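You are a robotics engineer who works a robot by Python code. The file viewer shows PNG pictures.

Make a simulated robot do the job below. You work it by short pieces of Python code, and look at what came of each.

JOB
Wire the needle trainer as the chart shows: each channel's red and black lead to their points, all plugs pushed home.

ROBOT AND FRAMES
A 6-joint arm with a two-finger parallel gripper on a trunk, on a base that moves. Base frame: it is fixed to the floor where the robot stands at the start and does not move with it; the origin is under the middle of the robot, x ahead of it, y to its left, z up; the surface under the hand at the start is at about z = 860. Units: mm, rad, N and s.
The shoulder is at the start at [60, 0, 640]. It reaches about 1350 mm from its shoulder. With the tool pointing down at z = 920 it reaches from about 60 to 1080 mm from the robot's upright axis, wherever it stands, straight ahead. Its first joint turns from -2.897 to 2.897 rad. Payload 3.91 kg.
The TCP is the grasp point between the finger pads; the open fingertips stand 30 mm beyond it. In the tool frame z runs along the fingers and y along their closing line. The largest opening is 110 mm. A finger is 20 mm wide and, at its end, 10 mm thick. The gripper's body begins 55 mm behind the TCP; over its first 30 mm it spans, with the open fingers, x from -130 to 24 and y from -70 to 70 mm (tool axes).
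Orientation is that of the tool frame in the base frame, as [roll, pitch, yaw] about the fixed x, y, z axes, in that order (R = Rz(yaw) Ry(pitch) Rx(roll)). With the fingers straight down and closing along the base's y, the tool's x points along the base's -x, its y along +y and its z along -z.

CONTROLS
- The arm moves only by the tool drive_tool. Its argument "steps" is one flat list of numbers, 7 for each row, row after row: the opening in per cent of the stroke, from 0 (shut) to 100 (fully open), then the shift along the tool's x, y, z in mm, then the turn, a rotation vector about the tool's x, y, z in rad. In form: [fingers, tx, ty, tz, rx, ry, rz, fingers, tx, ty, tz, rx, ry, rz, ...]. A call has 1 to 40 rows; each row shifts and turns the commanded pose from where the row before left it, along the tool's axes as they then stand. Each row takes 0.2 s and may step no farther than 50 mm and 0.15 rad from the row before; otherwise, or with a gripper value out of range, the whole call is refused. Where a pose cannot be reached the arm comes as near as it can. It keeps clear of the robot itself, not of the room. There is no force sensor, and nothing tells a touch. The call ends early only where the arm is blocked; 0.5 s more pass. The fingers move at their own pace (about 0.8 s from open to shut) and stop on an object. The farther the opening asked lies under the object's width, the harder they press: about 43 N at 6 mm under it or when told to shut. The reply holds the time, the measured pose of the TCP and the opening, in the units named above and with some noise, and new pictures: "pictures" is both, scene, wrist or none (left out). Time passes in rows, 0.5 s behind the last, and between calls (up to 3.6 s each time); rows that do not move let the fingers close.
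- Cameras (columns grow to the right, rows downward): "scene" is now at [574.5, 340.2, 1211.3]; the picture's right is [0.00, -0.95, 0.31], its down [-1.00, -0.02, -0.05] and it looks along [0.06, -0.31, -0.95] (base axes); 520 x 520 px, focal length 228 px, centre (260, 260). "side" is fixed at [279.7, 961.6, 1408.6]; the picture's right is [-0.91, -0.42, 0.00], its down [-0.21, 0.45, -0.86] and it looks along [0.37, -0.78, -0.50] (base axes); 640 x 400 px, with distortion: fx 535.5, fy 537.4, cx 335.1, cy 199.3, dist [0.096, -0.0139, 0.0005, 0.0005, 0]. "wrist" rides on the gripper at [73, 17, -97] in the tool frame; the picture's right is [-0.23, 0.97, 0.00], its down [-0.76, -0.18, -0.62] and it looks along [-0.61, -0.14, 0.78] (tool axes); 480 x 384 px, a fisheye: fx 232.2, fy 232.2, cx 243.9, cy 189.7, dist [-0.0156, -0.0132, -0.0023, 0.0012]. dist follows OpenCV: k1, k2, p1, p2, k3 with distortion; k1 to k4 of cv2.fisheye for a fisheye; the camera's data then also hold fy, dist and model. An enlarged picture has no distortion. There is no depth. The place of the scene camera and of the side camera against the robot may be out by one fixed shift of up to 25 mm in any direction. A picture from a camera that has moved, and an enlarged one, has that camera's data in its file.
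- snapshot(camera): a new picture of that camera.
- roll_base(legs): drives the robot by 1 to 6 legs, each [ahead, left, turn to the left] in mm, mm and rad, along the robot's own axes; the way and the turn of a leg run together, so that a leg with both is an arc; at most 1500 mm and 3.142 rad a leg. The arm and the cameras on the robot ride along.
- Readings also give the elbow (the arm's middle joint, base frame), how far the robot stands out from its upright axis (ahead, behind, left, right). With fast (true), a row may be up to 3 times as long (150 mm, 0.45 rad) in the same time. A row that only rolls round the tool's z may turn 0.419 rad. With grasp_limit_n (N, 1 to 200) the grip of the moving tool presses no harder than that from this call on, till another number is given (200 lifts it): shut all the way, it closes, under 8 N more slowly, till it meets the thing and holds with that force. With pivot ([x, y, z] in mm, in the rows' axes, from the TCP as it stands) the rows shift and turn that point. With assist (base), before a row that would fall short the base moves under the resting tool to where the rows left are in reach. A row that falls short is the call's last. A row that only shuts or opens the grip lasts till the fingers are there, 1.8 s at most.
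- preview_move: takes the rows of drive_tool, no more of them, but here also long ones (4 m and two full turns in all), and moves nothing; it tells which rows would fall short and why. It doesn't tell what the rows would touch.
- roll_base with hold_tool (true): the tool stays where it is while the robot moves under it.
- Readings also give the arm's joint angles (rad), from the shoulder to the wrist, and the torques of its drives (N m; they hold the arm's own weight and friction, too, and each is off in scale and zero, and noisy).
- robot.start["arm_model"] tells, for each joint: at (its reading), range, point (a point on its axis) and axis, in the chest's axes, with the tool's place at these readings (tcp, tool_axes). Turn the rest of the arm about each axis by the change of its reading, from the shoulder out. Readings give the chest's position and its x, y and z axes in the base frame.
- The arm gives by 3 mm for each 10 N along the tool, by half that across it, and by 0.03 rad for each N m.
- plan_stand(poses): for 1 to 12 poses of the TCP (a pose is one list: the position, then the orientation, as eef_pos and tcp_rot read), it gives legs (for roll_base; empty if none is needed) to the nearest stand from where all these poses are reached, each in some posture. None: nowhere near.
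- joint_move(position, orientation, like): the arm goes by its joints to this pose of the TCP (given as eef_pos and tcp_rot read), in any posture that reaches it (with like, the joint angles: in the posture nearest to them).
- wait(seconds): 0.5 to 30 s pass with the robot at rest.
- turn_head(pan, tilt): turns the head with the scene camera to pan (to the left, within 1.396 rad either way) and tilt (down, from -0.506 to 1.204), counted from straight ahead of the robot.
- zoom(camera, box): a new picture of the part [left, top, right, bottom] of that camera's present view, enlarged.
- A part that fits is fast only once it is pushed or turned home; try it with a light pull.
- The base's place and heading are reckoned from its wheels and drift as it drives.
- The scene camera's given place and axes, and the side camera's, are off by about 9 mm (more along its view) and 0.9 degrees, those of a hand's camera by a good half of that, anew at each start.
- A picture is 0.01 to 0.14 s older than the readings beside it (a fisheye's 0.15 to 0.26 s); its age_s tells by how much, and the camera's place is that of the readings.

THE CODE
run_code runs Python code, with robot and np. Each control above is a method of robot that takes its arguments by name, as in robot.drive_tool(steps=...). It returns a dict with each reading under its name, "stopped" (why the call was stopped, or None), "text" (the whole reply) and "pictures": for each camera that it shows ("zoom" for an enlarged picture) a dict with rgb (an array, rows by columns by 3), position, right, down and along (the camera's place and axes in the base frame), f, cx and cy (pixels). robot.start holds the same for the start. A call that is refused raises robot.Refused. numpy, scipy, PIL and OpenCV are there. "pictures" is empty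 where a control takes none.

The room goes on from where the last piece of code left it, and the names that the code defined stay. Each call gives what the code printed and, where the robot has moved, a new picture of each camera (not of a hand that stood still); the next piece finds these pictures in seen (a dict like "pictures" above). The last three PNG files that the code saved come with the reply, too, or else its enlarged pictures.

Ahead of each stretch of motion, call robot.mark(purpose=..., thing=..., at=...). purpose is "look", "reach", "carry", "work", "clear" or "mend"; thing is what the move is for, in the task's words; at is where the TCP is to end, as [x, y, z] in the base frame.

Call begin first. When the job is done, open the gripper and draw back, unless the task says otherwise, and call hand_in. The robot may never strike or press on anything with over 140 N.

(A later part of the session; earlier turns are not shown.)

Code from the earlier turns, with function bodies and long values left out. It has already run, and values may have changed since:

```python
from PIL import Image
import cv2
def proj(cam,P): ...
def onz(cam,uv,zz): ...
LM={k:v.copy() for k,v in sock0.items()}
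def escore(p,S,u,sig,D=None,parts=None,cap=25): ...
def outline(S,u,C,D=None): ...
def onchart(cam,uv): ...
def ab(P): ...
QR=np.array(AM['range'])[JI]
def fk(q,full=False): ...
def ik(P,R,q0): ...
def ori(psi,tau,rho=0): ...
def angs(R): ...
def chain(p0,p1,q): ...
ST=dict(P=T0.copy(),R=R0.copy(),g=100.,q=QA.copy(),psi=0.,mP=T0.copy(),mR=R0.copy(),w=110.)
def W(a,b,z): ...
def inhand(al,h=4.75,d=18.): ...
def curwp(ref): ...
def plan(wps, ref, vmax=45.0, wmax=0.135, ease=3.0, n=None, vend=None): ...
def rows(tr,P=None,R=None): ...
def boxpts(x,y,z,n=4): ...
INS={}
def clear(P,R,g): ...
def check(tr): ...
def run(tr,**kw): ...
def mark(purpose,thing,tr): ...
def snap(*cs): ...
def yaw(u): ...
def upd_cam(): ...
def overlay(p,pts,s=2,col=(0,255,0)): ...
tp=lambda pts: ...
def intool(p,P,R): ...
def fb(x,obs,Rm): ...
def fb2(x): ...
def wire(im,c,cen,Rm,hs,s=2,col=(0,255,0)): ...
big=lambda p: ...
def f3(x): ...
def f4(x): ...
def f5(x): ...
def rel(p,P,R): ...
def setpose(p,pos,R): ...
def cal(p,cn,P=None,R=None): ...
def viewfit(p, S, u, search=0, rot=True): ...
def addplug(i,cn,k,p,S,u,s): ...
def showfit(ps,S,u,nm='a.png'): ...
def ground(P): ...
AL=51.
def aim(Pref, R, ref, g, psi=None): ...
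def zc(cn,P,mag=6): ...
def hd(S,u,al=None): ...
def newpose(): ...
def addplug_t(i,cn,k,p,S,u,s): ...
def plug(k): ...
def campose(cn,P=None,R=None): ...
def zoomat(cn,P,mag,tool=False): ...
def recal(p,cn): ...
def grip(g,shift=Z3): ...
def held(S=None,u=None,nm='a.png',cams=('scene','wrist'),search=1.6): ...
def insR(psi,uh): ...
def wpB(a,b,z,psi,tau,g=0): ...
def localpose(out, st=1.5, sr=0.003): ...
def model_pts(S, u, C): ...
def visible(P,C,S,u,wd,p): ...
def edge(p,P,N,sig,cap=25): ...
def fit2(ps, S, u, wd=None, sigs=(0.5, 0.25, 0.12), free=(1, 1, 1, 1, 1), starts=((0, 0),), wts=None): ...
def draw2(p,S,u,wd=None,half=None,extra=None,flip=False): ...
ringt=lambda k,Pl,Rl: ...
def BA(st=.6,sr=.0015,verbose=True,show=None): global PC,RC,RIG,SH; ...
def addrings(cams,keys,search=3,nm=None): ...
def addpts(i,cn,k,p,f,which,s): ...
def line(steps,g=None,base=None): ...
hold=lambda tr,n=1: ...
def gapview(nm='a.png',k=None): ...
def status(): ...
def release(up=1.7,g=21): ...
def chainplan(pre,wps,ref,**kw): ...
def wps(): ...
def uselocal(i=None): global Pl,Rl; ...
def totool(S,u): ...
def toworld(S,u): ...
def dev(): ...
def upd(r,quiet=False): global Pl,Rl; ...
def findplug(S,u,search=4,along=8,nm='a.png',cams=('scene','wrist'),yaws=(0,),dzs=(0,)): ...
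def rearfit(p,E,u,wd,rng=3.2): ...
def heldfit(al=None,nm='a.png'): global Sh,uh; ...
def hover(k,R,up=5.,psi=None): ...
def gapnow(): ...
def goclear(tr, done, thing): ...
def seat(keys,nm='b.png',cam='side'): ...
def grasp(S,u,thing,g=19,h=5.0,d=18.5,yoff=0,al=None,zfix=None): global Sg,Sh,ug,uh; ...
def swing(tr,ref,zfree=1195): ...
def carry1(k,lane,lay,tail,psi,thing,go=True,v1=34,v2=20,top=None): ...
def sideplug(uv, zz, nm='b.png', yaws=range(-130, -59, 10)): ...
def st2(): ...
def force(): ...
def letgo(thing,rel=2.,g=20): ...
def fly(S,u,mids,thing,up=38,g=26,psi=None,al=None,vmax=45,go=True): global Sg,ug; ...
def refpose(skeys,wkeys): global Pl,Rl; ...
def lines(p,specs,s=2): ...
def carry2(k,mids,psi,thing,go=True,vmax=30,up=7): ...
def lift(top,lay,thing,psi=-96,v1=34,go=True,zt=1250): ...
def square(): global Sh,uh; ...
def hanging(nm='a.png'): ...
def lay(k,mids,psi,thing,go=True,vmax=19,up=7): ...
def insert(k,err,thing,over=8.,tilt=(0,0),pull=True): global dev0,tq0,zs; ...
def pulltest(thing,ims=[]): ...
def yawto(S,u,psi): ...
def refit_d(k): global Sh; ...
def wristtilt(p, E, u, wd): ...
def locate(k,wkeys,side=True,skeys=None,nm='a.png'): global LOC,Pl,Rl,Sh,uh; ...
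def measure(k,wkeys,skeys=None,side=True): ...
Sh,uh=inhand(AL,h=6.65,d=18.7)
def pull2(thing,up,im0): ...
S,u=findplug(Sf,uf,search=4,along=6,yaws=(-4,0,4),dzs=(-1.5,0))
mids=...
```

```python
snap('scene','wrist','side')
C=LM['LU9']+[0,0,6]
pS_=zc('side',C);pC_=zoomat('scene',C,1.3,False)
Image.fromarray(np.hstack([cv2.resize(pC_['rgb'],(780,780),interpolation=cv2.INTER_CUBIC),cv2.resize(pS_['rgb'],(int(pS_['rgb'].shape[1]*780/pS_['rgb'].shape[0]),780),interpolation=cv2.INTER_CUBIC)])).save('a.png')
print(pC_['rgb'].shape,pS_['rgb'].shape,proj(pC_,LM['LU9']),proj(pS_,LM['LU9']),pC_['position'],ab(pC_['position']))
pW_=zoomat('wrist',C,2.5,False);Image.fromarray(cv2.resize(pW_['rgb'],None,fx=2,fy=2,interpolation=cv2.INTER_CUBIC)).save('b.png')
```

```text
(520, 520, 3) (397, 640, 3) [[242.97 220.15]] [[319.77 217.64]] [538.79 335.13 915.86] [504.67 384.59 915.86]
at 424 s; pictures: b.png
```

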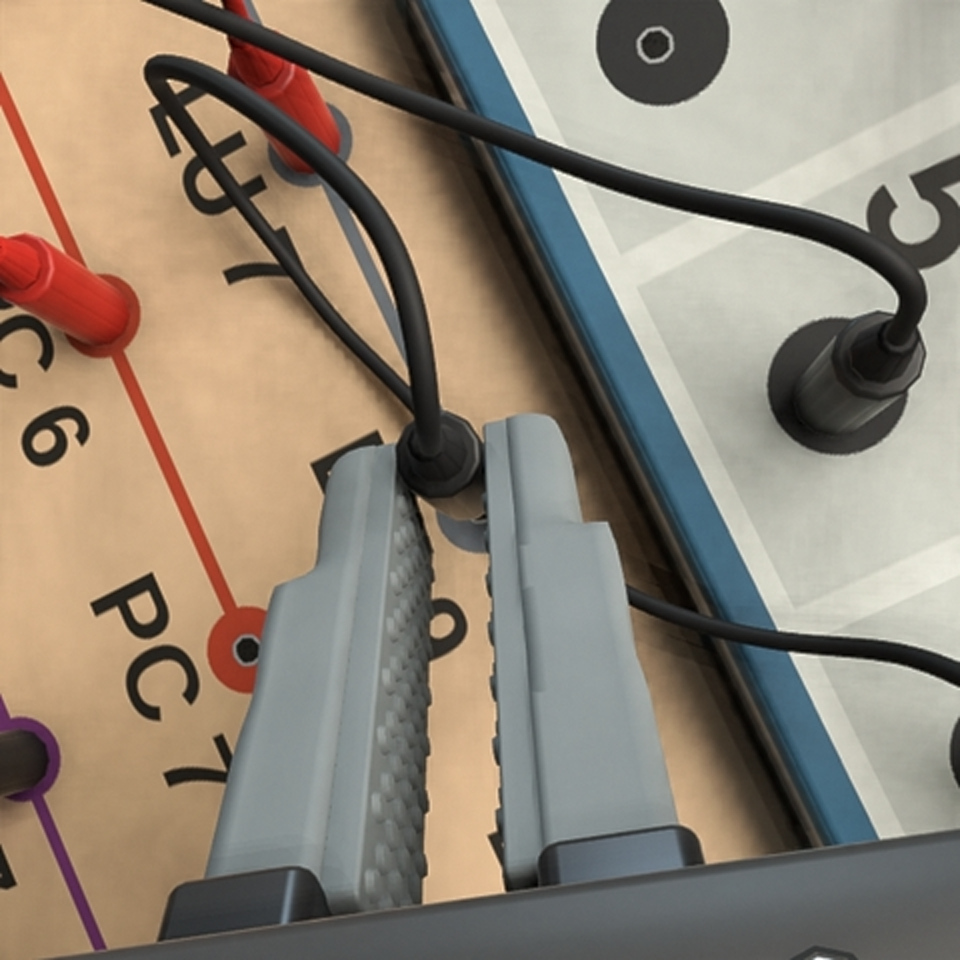

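View /workdir/runs/start0/a.png

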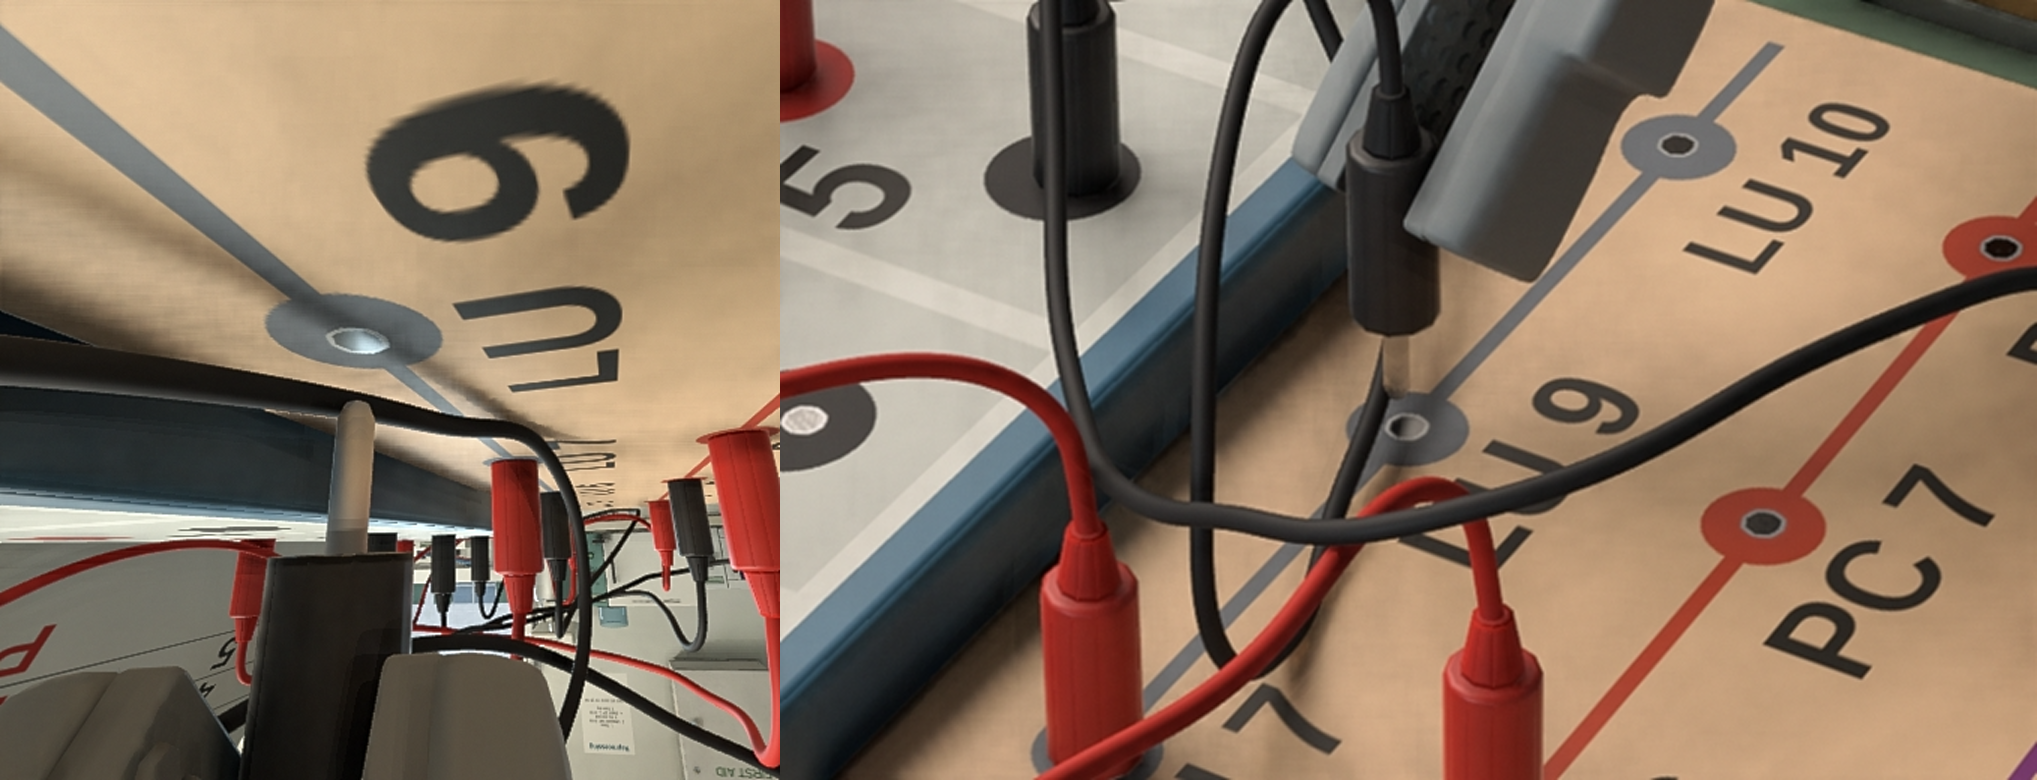

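```python
mids=[(542,432,985,-110,None),(560,444,1018,-110,None),(566,448,1000,-110,None),(554,440,968,-110,None),(535,426,938,-110,None)]
tr=carry2('LU9',mids,-110,'black plug to LU9',vmax=22,go=False)
mark('mend','black plug to LU9',tr);run(tr,pictures='both')
err=measure('LU9',['PC7','B4'])
```

```text
17 rows; max step 21.2 mm 0.029 rad; joint margin 0.54 at (15, 2); max dq 0.06 {'body': (36.7, 0), 'head': (30.6, 14), 'cam': (131.0, 16), 'wrist': (128.3, 0), 'fing': (24.9, 10)}
t 427.0 tcp [554.8 346.7 953.6] meas-cmd [ 1.96 -0.87  2.05] rot [-0.1  -0.15 -0.03] w 10.6 stopped None
[('w', 'PC7', [0.3, 1.1]), ('w', 'B4', [1.3, 1.5])]
local corr [-0.69 -0.79 -1.37] [-0.02  0.01  0.02] res [0.1 0.1]
wrist only: h 4.96 d 17.84 y 0.18 pitch 1.6 yaw -0.2 rear 0.74 tilt 0.44
hand cameras only: tip-socket [-0.38 -0.65  7.82]
side score 0.76 offset [-0.2   0.1  -0.25]
scene 0.98 joint: h 4.95 d 17.86 y 0.16 pitch 1.6 yaw -0.2 res [0.3 0.2 0.1 0.2 0.7 0.7]
tip-socket [-0.35 -0.64  7.8 ] axis deg [0.38 0.14]
at 427 s; pictures: scene, wrist, side, a.png
```

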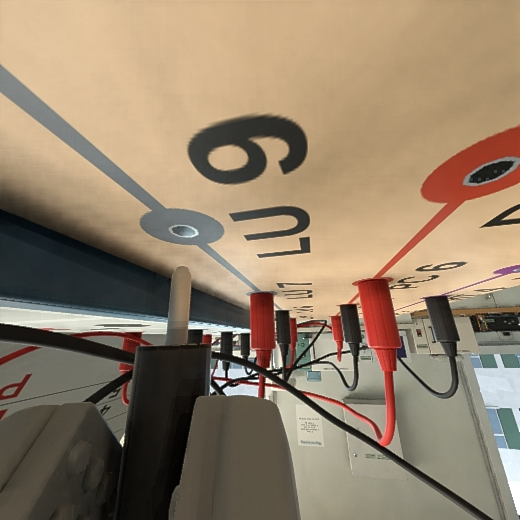

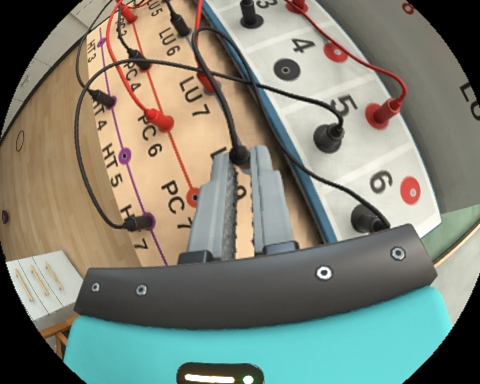

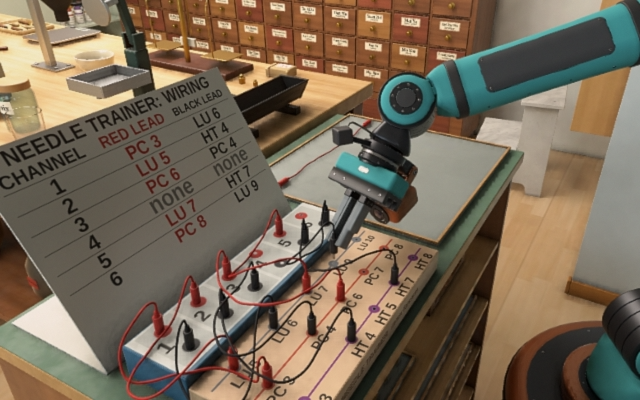

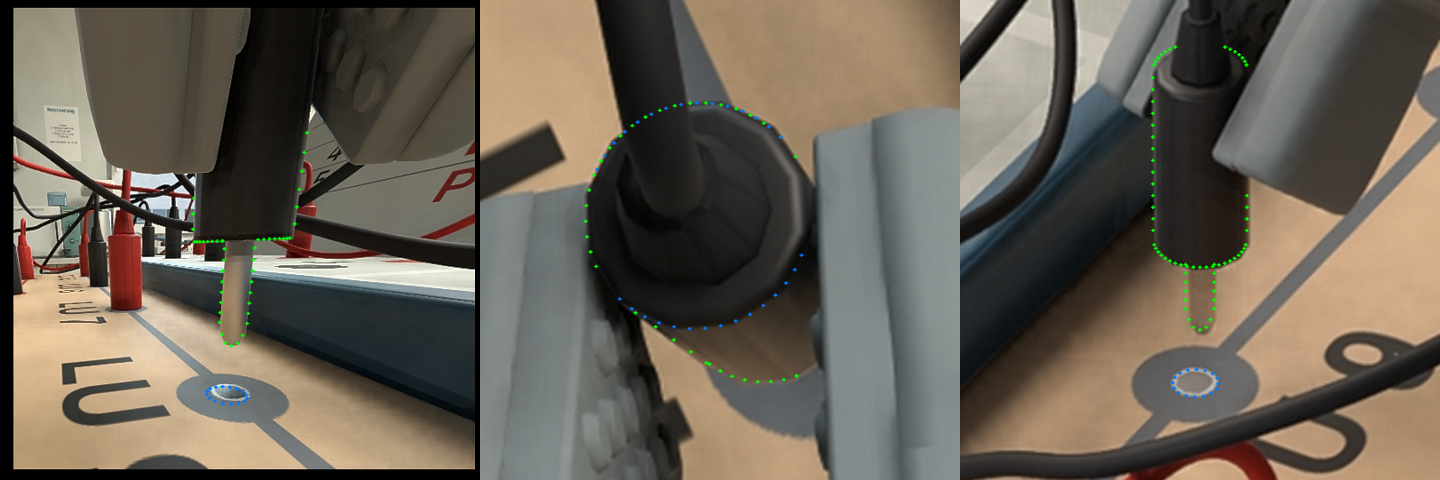

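```python
ok=insert('LU9',err,'black plug in LU9',pull=False)
if ok is None and force()>6:
    f_=force();pull2('black plug in LU9',float(np.clip((f_+3)/1.8,7.5,9.5)),gapview('c.png'))
```

```text
t 428.6 tcp [554.4 346.3 940.3] meas-cmd [ 1.21 -1.9   3.55] rot [-0.15 -0.27 -0.09] w 10.6 stopped None
   gap 8.60 give [-0.75 -1.04  1.5 ] force 2.7 N
t 430.1 tcp [554.6 345.4 930.1] meas-cmd [ 1.41 -2.8   8.45] rot [ 0.77 -0.78 -0.3 ] w 10.6 stopped None
   gap -1.19 give [-0.55 -1.94  6.4 ] force 14.2 N
t 431.2 tcp [555.2 346.1 929.9] meas-cmd [ 2.01 -2.1  -1.25] rot [-0.32 -0.07 -0.09] w 10.6 stopped None
   gap -1.89 give [ 0.05 -1.24 -3.3 ] force -2.6 N
[-0.83 -1.84 -1.42  0.56 -0.13 -0.03]
at 431 s; pictures: scene, wrist, side, c.png
```

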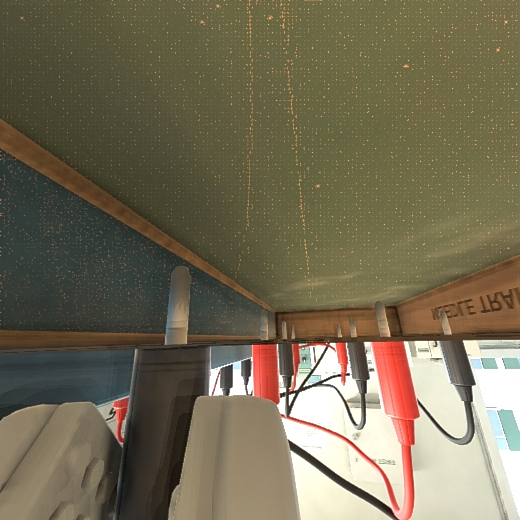

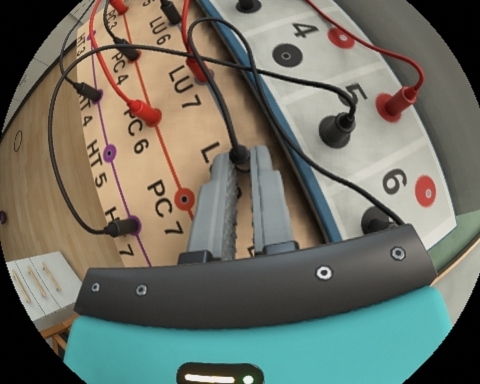

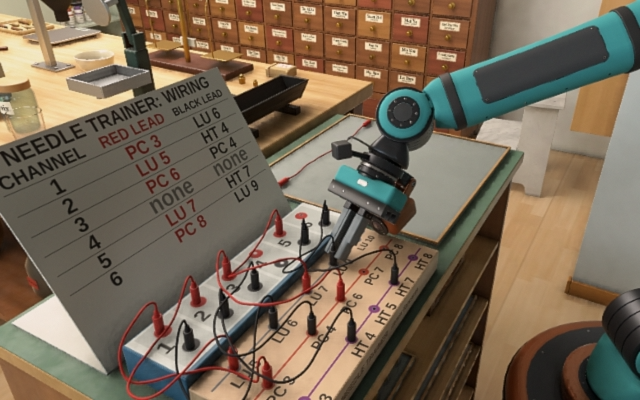

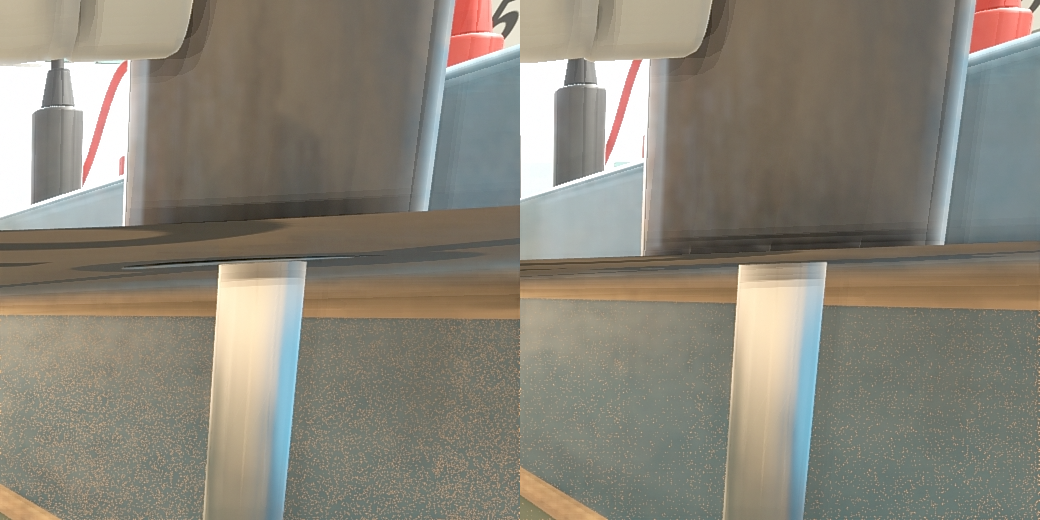

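```python
INS['LU9']=1
Sx,ux=inhand(51,h=5.3,d=18.5)
for ps_ in(-54,-60,-66,-72,-78,-84):
    R_=insR(ps_,ux);P_=LM['R6']-R_@Sx;q_,e_=ik(P_,R_,ST['q'])
    print(ps_,{k:round(float(v),1) for k,v in clear(P_,R_,20).items()},np.min([q_-QR[:,0],QR[:,1]-q_],axis=0).min().round(2))
letgo('black plug in LU9')
S1,u1=plug('f1')
fly(S1,u1,[wpB(535,320,1010,-106,22,24),wpB(660,80,1025,-100,-18,26),wpB(752,-118,958,-96,-45,26)],'red lead for channel 6',up=34)
snap('scene','wrist','side');seat(['LU9','B6'])
S,u=findplug(S1,u1,search=4,along=5,yaws=(-4,0,4),dzs=(-1.5,0))
```

```text
-54 {'body': 2.8, 'head': 2.1, 'cam': 89.1, 'wrist': 11.1, 'fing': 5.6} 0.41
-60 {'body': 8.9, 'head': 9.4, 'cam': 90.8, 'wrist': 18.4, 'fing': 5.6} 0.47
-66 {'body': 13.3, 'head': 16.9, 'cam': 92.9, 'wrist': 30.5, 'fing': 5.6} 0.54
-72 {'body': 17.1, 'head': 23.8, 'cam': 95.4, 'wrist': 41.6, 'fing': 5.6} 0.6
-78 {'body': 21.8, 'head': 30.7, 'cam': 98.3, 'wrist': 51.7, 'fing': 5.6} 0.67
-84 {'body': 27.3, 'head': 37.2, 'cam': 101.7, 'wrist': 60.6, 'fing': 5.6} 0.74
t 433.1 tcp [550.2 333.2 968.3] meas-cmd [ 1.59 -2.74  2.03] rot [-0.35 -0.16 -0.22] w 21.5 stopped None
21 rows; max step 43.9 mm 0.133 rad; joint margin 0.37 at (10, 4); max dq 0.15 {'body': (62.0, 0), 'head': (53.6, 0), 'cam': (52.0, 20), 'wrist': (103.8, 10), 'fing': (23.2, 0)}
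t 438.2 tcp [ 752.  -213.7  930.1] meas-cmd [ 1.03 -1.48  2.73] rot [ 0.13  0.04 -0.02] w 27.5 stopped None
LU9 shoulder above ring -0.4 (side 0.2, score 0.83)
B6 shoulder above ring -0.1 (side 0.2, score 0.84)
plug [ 747.31 -249.2   872.33] ab [ 767.53 -177.39] yaw -96.6 pitch 1.2 score 0.65 mid z 872.01 | h -31.39 d 18.90 y -0.62 pitch 1.3 yaw -0.3
at 438 s; pictures: scene, wrist, side, b.png, a.png
```

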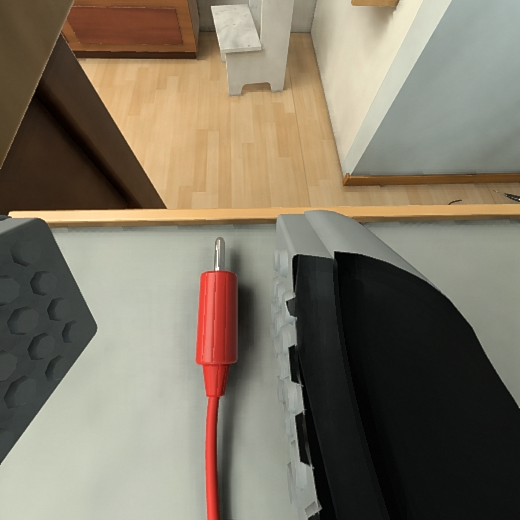

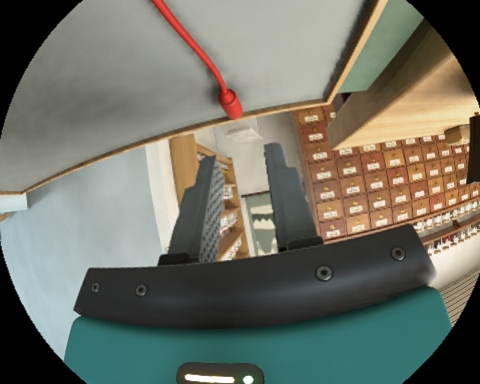

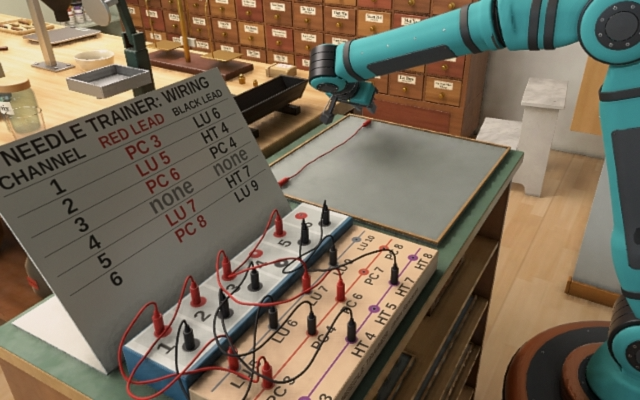

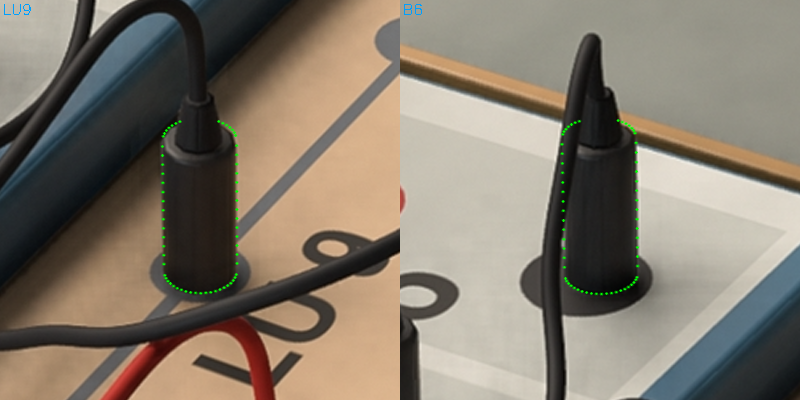

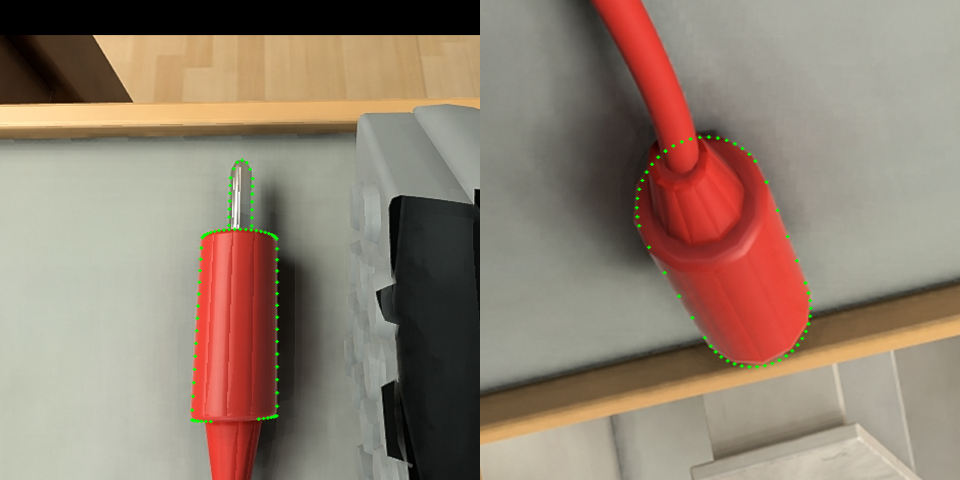

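```python
grasp(S,u,'red lead for channel 6',g=18,h=4.6);square()
print(ST['w']);assert 9.7<ST['w']<11.6
tr=lift([(745,-135,990,-96,-37),(680,-70,1085,-96,-10),(600,0,1165,-96,22)],(570,32),'red lead for channel 6',zt=1208,v1=28)
```

```text
6 rows; max step 10.0 mm 0.002 rad; joint margin 0.64 at (0, 4); max dq 0.02 {'body': (41.0, 5), 'head': (92.2, 5), 'cam': (15.7, 5), 'wrist': (82.0, 5), 'fing': (-1.4, 5)}
t 440.7 tcp [ 752.4 -213.5  892.8] meas-cmd [ 2.03 -1.06  1.47] rot [-0.03  0.16 -0.04] w 10.4 stopped None
rear h 6.25 d 18.50 y 0.21 pitch -0.0 yaw 0.0 0.72 
held h 6.17 d 18.54 y 0.07 pitch -0.2 yaw -0.3 0.67
10.4
23 rows; max step 27.4 mm 0.119 rad; joint margin 0.12 at (22, 4); max dq 0.12 {'body': (43.3, 0), 'head': (94.5, 0), 'cam': (18.0, 0), 'wrist': (84.2, 0), 'fing': (0.9, 0)}
t 445.7 tcp [ 570.1  -44.3 1245. ] meas-cmd [ 1.91 -1.95  1.38] rot [-0.14  0.13 -0.14] w 10.4 stopped None
at 446 s; pictures: scene, wrist, side, a.png
```

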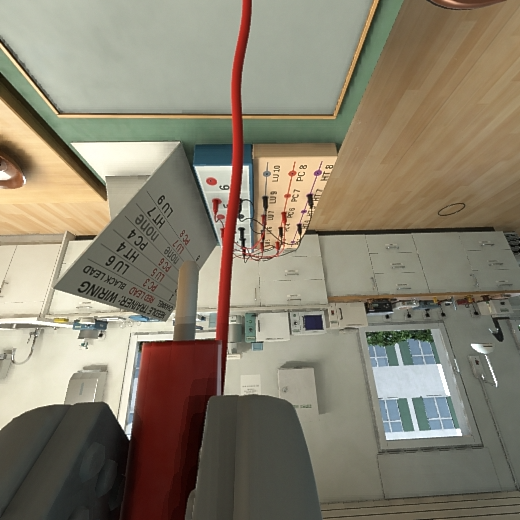

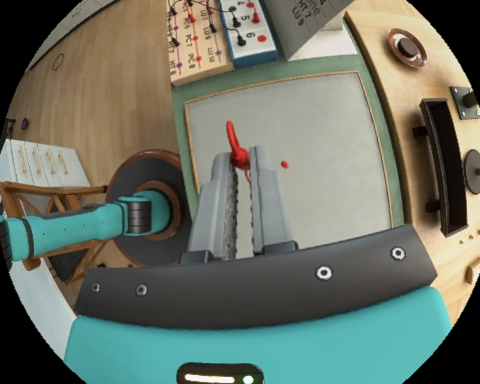

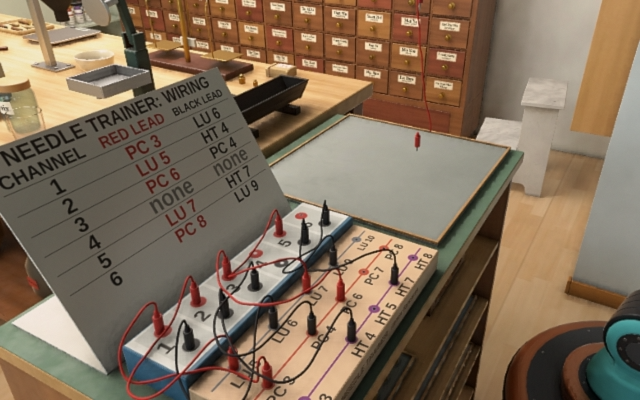

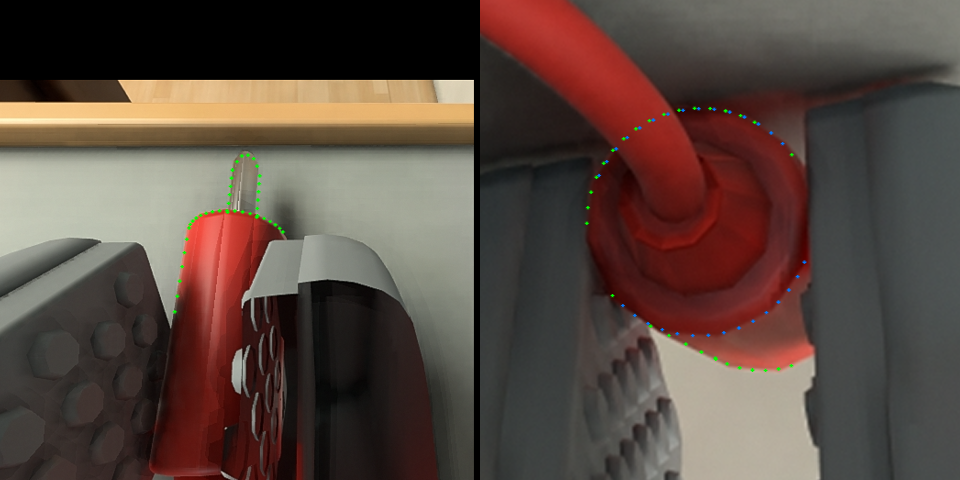

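```python
snap('side','wrist','scene');p,ps=hanging()
```

```text
hand [ 572.06   30.15 1209.33]
at 449 s; pictures: a.png
```

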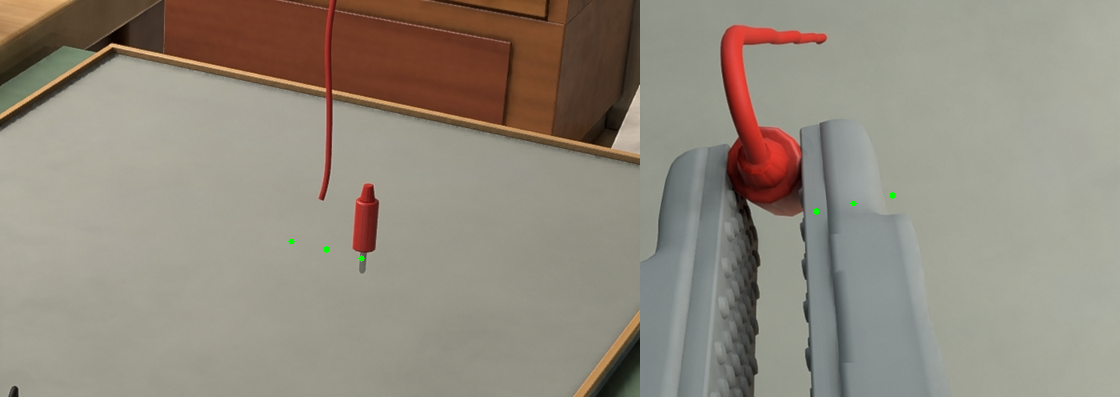

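```python
r=robot.wait(seconds=4)
ims=[]
for i in range(2):
    snap('side');Hh=ST['mP']+ST['mR']@Sh;ims.append(zc('side',Hh+[8,15,-290],4)['rgb'])
Image.fromarray(np.hstack(ims)).save('a.png');print(r['text'][:80])
```

```text
time_s: 456.5
eef_pos: [570.2, -44.2, 1245.0]
tcp_rot: [-3.139, -0.677, 1.462]
w
at 457 s; pictures: scene, wrist, side, a.png
```

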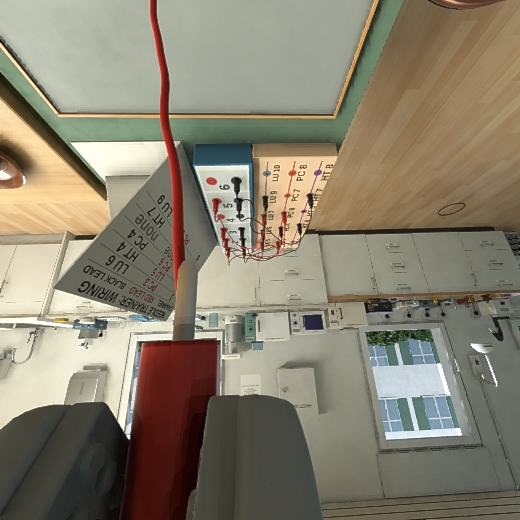

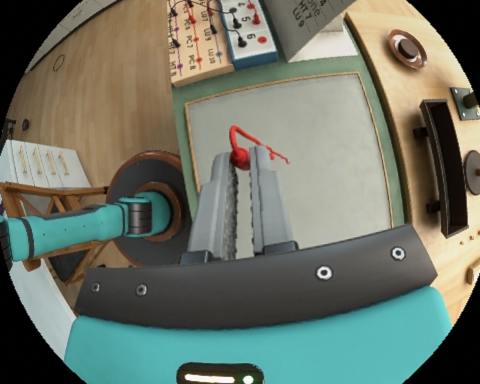

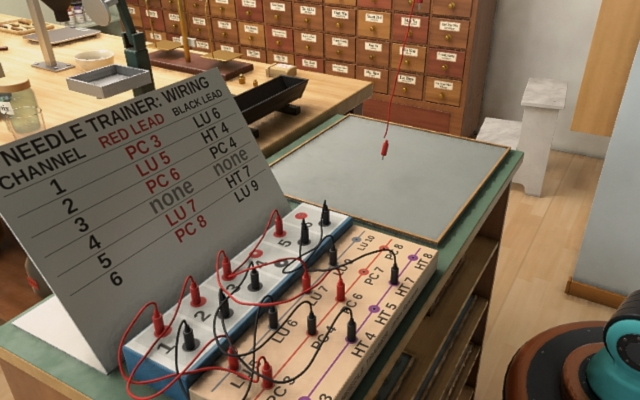

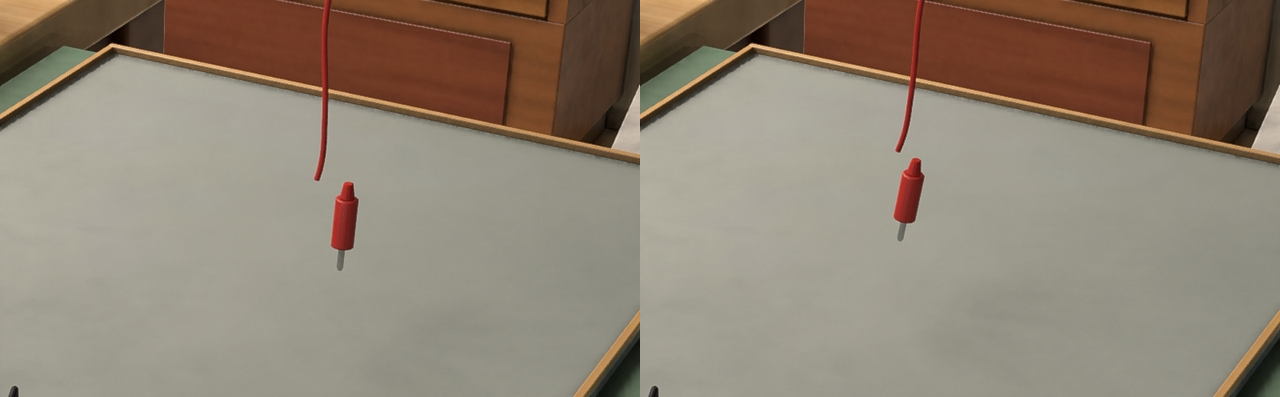

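```python
uselocal();cw=curwp(Sh)
tr=hold(plan([wpB(570,31,1192,cw[3],cw[4]),wpB(570,30,1179,cw[3],cw[4])],Sh,vmax=7,ease=3),3)
mark('carry','red lead for channel 6',tr);run(tr,pictures='none')
ims=[]
for i in range(2):
    snap('side');ims.append(zc('side',W(572,50,890),4)['rgb'])
Image.fromarray(np.hstack(ims)).save('a.png')
```

```text
t 459.4 tcp [ 568.9  -45.1 1215.5] meas-cmd [ 0.9  -0.76  0.88] rot [-0.03  0.12 -0.14] w 10.5 stopped None
at 460 s; pictures: scene, wrist, side, a.png
```

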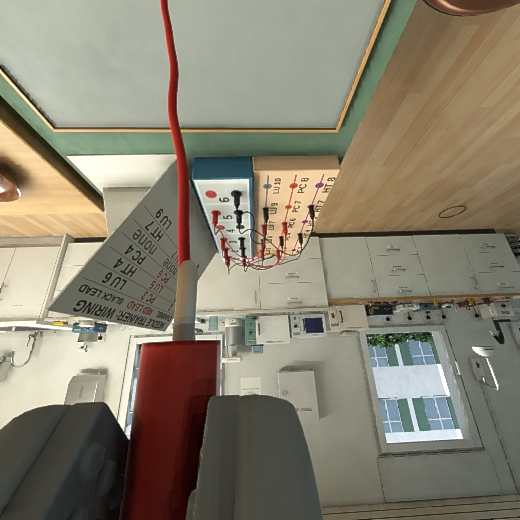

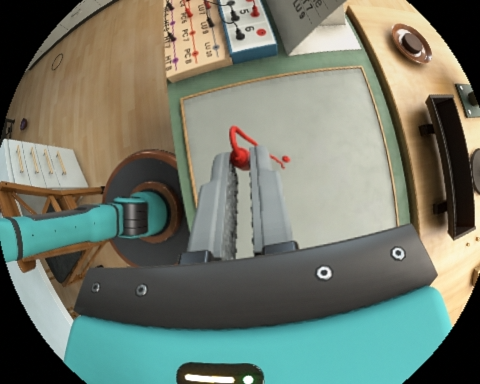

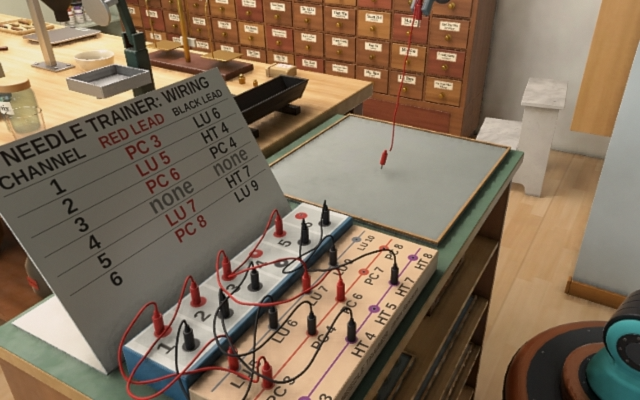

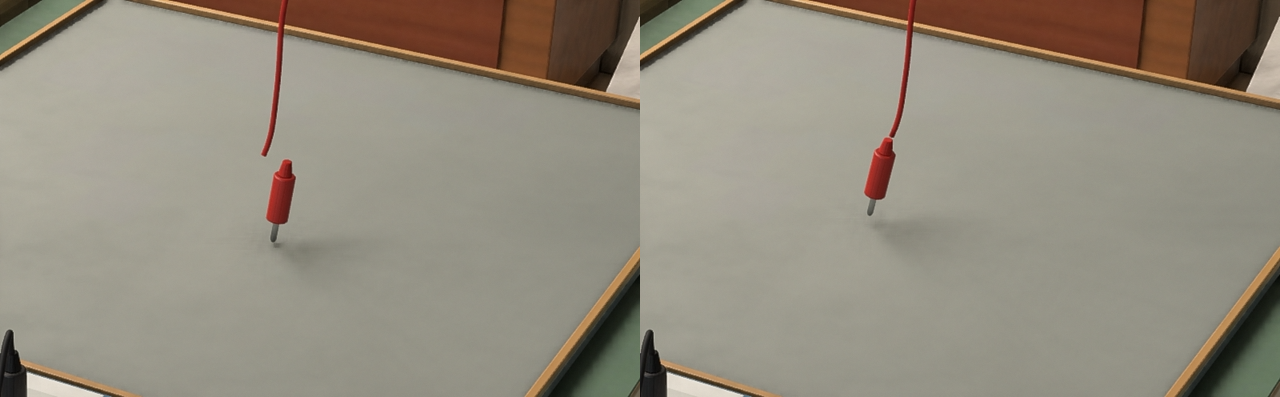

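```python
tr=hold(line([(0,0,-z_) for z_ in(1.5,3,4.5,6,7)]),4)
mark('carry','red lead for channel 6',tr);run(tr,pictures='none')
ims=[]
for i in range(2):
    snap('side');ims.append(zc('side',W(572,50,890),4)['rgb'])
Image.fromarray(np.hstack(ims)).save('a.png')
```

```text
t 461.9 tcp [ 567.4  -43.6 1208.5] meas-cmd [-0.6   0.74  0.88] rot [-0.03  0.12 -0.14] w 10.5 stopped None
at 462 s; pictures: scene, wrist, side, a.png
```

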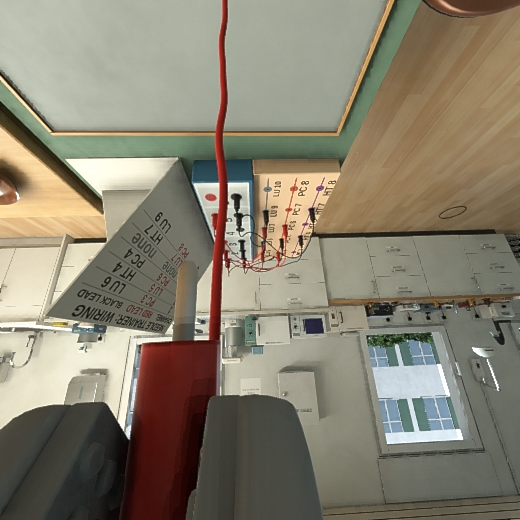

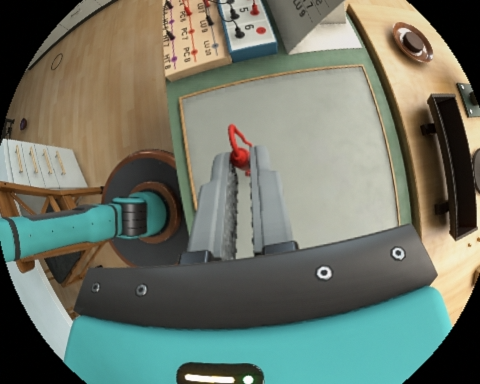

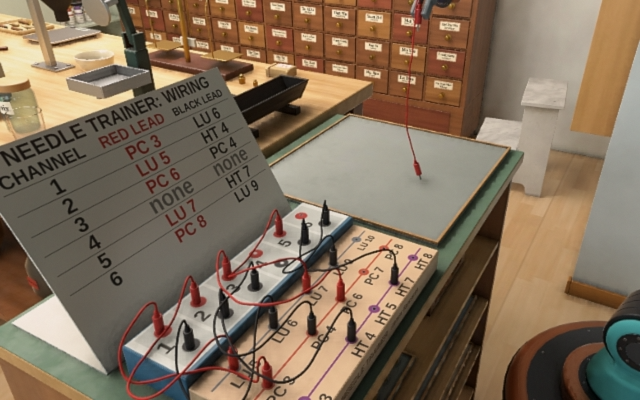

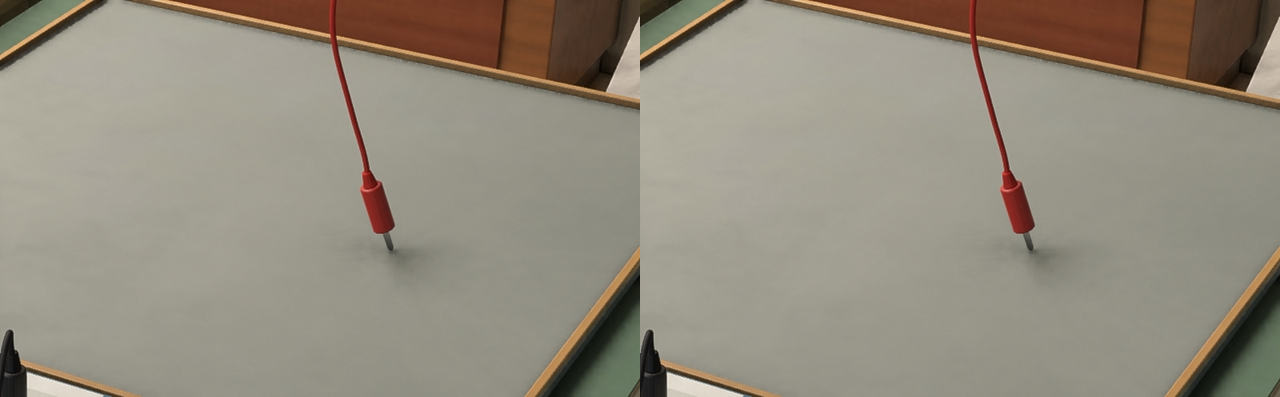

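```python
p=zc('side',W(572,50,890),4);T=onz(p,(391,249),867.);print(ab(T))
Sx,ux=inhand(51,h=4.7,d=18.5)
for (a_,b_,ps_) in [(535,65,-100),(535,65,-110),(535,65,-120),(540,80,-115)]:
    S_=W(a_,b_,871.8);R_=ori(ps_,-AL);P_=S_-R_@Sx
    q_,e_=ik(P_,R_,np.array([-0.4,-0.1,2.0,-0.8,1.9,2.0]));print(a_,b_,ps_,{k:round(float(v),1) for k,v in clear(P_,R_,20).items()},np.min([q_-QR[:,0],QR[:,1]-q_],axis=0).round(2),e_)
```

```text
[533.37  43.94 867.  ]
535 65 -100 {'body': 43.6, 'head': 94.7, 'cam': 12.9, 'wrist': 63.1, 'fing': 1.0} [2.48 1.47 0.52 2.14 0.36 0.72] 7.459380005523569e-16
535 65 -110 {'body': 43.6, 'head': 94.7, 'cam': 18.4, 'wrist': 63.0, 'fing': 1.0} [2.52 1.51 0.57 2.21 0.28 0.62] 1.5143979401172002e-15
535 65 -120 {'body': 43.6, 'head': 94.7, 'cam': 18.4, 'wrist': 56.3, 'fing': 1.0} [2.55 1.55 0.61 2.29 0.2  0.53] 5.821679138069475e-16
540 80 -115 {'body': 43.6, 'head': 94.7, 'cam': 12.9, 'wrist': 53.4, 'fing': 1.0} [2.52 1.55 0.61 2.26 0.23 0.56] 7.206187675839618e-16
at 462 s; pictures: 1192_zoom.png
```

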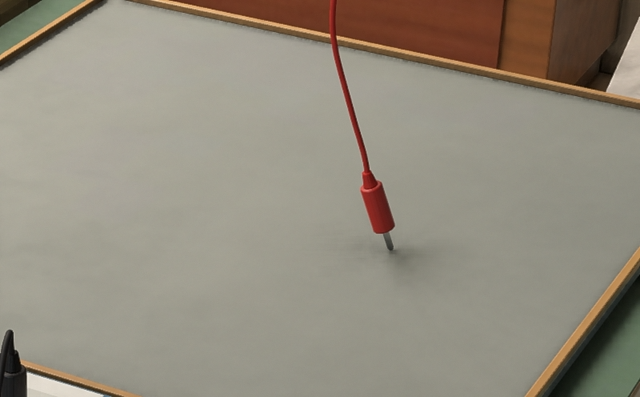

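```python
mids=[(554,60,1166,-94),(548,105,1140,-87),(567,165,1098,-79),(601,228,1045,-75),(625,290,995,-76),(632,332,962,-78)]
tr=lay('R6',mids,-78,'red plug to channel 6',vmax=21)
err=measure('R6',['LU10','R4','B4'])
```

```text
27 rows; max step 20.3 mm 0.051 rad; joint margin 0.17 at (0, 4); max dq 0.04 {'body': (29.9, 26), 'head': (34.0, 24), 'cam': (106.7, 26), 'wrist': (51.6, 26), 'fing': (25.8, 24)}
t 467.9 tcp [670.1 261.  967.2] meas-cmd [ 2.07 -0.9   1.18] rot [-0.29  0.09 -0.08] w 10.5 stopped None
[('s', 'R6', [0.7, 2.5]), ('w', 'LU10', [-0.3, -0.5]), ('w', 'R4', [1.0, 0.5]), ('w', 'B4', [0.5, 0.7])]
local corr [-0.89  0.79 -1.82] [ 0.05 -0.    0.07] res [0.1 0.1 0.2 0.1]
wrist only: h 6.13 d 18.54 y 0.22 pitch 0.5 yaw 0.0 rear 0.82 tilt 0.96
hand cameras only: tip-socket [ 1.95 -1.32  5.8 ]
side score 0.93 offset [ 0.15 -0.13  0.32]
scene 0.85 joint: h 6.21 d 18.10 y 0.24 pitch 0.6 yaw -0.0 res [0.8 0.2 0.3 0.2 0.7 1.1]
tip-socket [ 1.92 -1.45  5.85] axis deg [ 0.16 -0.96]
at 468 s; pictures: scene, wrist, side, a.png
```

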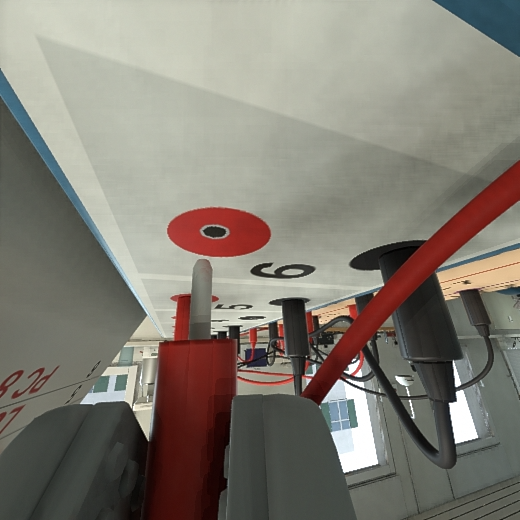

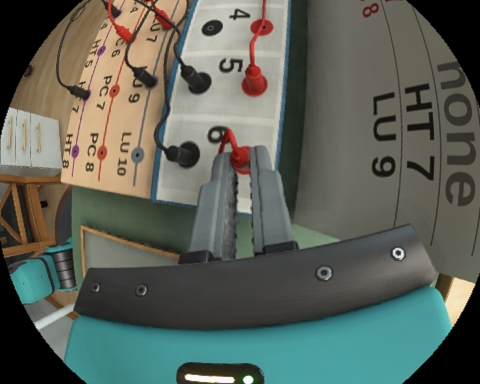

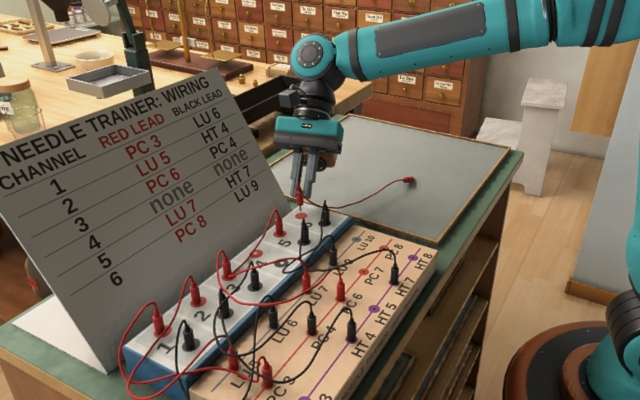

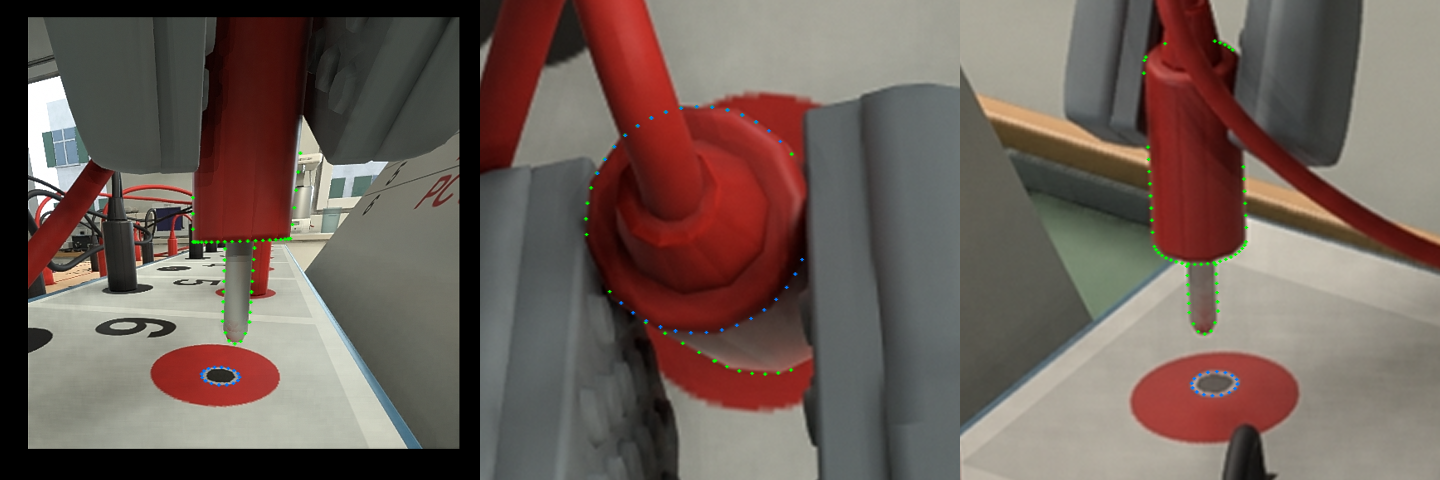

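```python
ok=insert('R6',err,'red plug in channel 6',tilt=(0,-.6),pull=False)
if ok is None and force()>6:
    f_=force();pull2('red plug in channel 6',float(np.clip((f_+3)/1.8,7.5,9.2)),gapview('c.png'))
snap('side');Sf,uf=sideplug((408,180),871.8,yaws=range(-170,-89,10))
p=zc('side',W(580,190,880),4);Image.fromarray(p['rgb']).save('a.png')
```

```text
t 469.5 tcp [668.  261.6 954.5] meas-cmd [ 1.89 -1.23  1.53] rot [ 0.2  -0.09 -0.12] w 10.5 stopped None
   gap 7.61 give [-0.18 -0.33  0.35] force 2.6 N
t 471.0 tcp [666.2 261.6 944.6] meas-cmd [ 0.09 -1.23  6.73] rot [ 1.02 -0.09 -0.27] w 10.5 stopped None
   gap -1.99 give [-1.98 -0.33  5.55] force 12.5 N
t 472.1 tcp [666.3 262.1 944.9] meas-cmd [ 0.19 -0.73 -1.56] rot [ 0.25 -0.04 -0.08] w 10.5 stopped None
   gap -1.97 give [-1.88  0.17 -2.74] force -0.5 N
[ 0.06 -1.23  0.81 -0.66  0.47  0.07]
free plug [549.31   9.28 871.8 ] ab [545.97  61.2 ] yaw -106.5 score 0.67
at 472 s; pictures: scene, wrist, side, c.png, b.png, a.png
```

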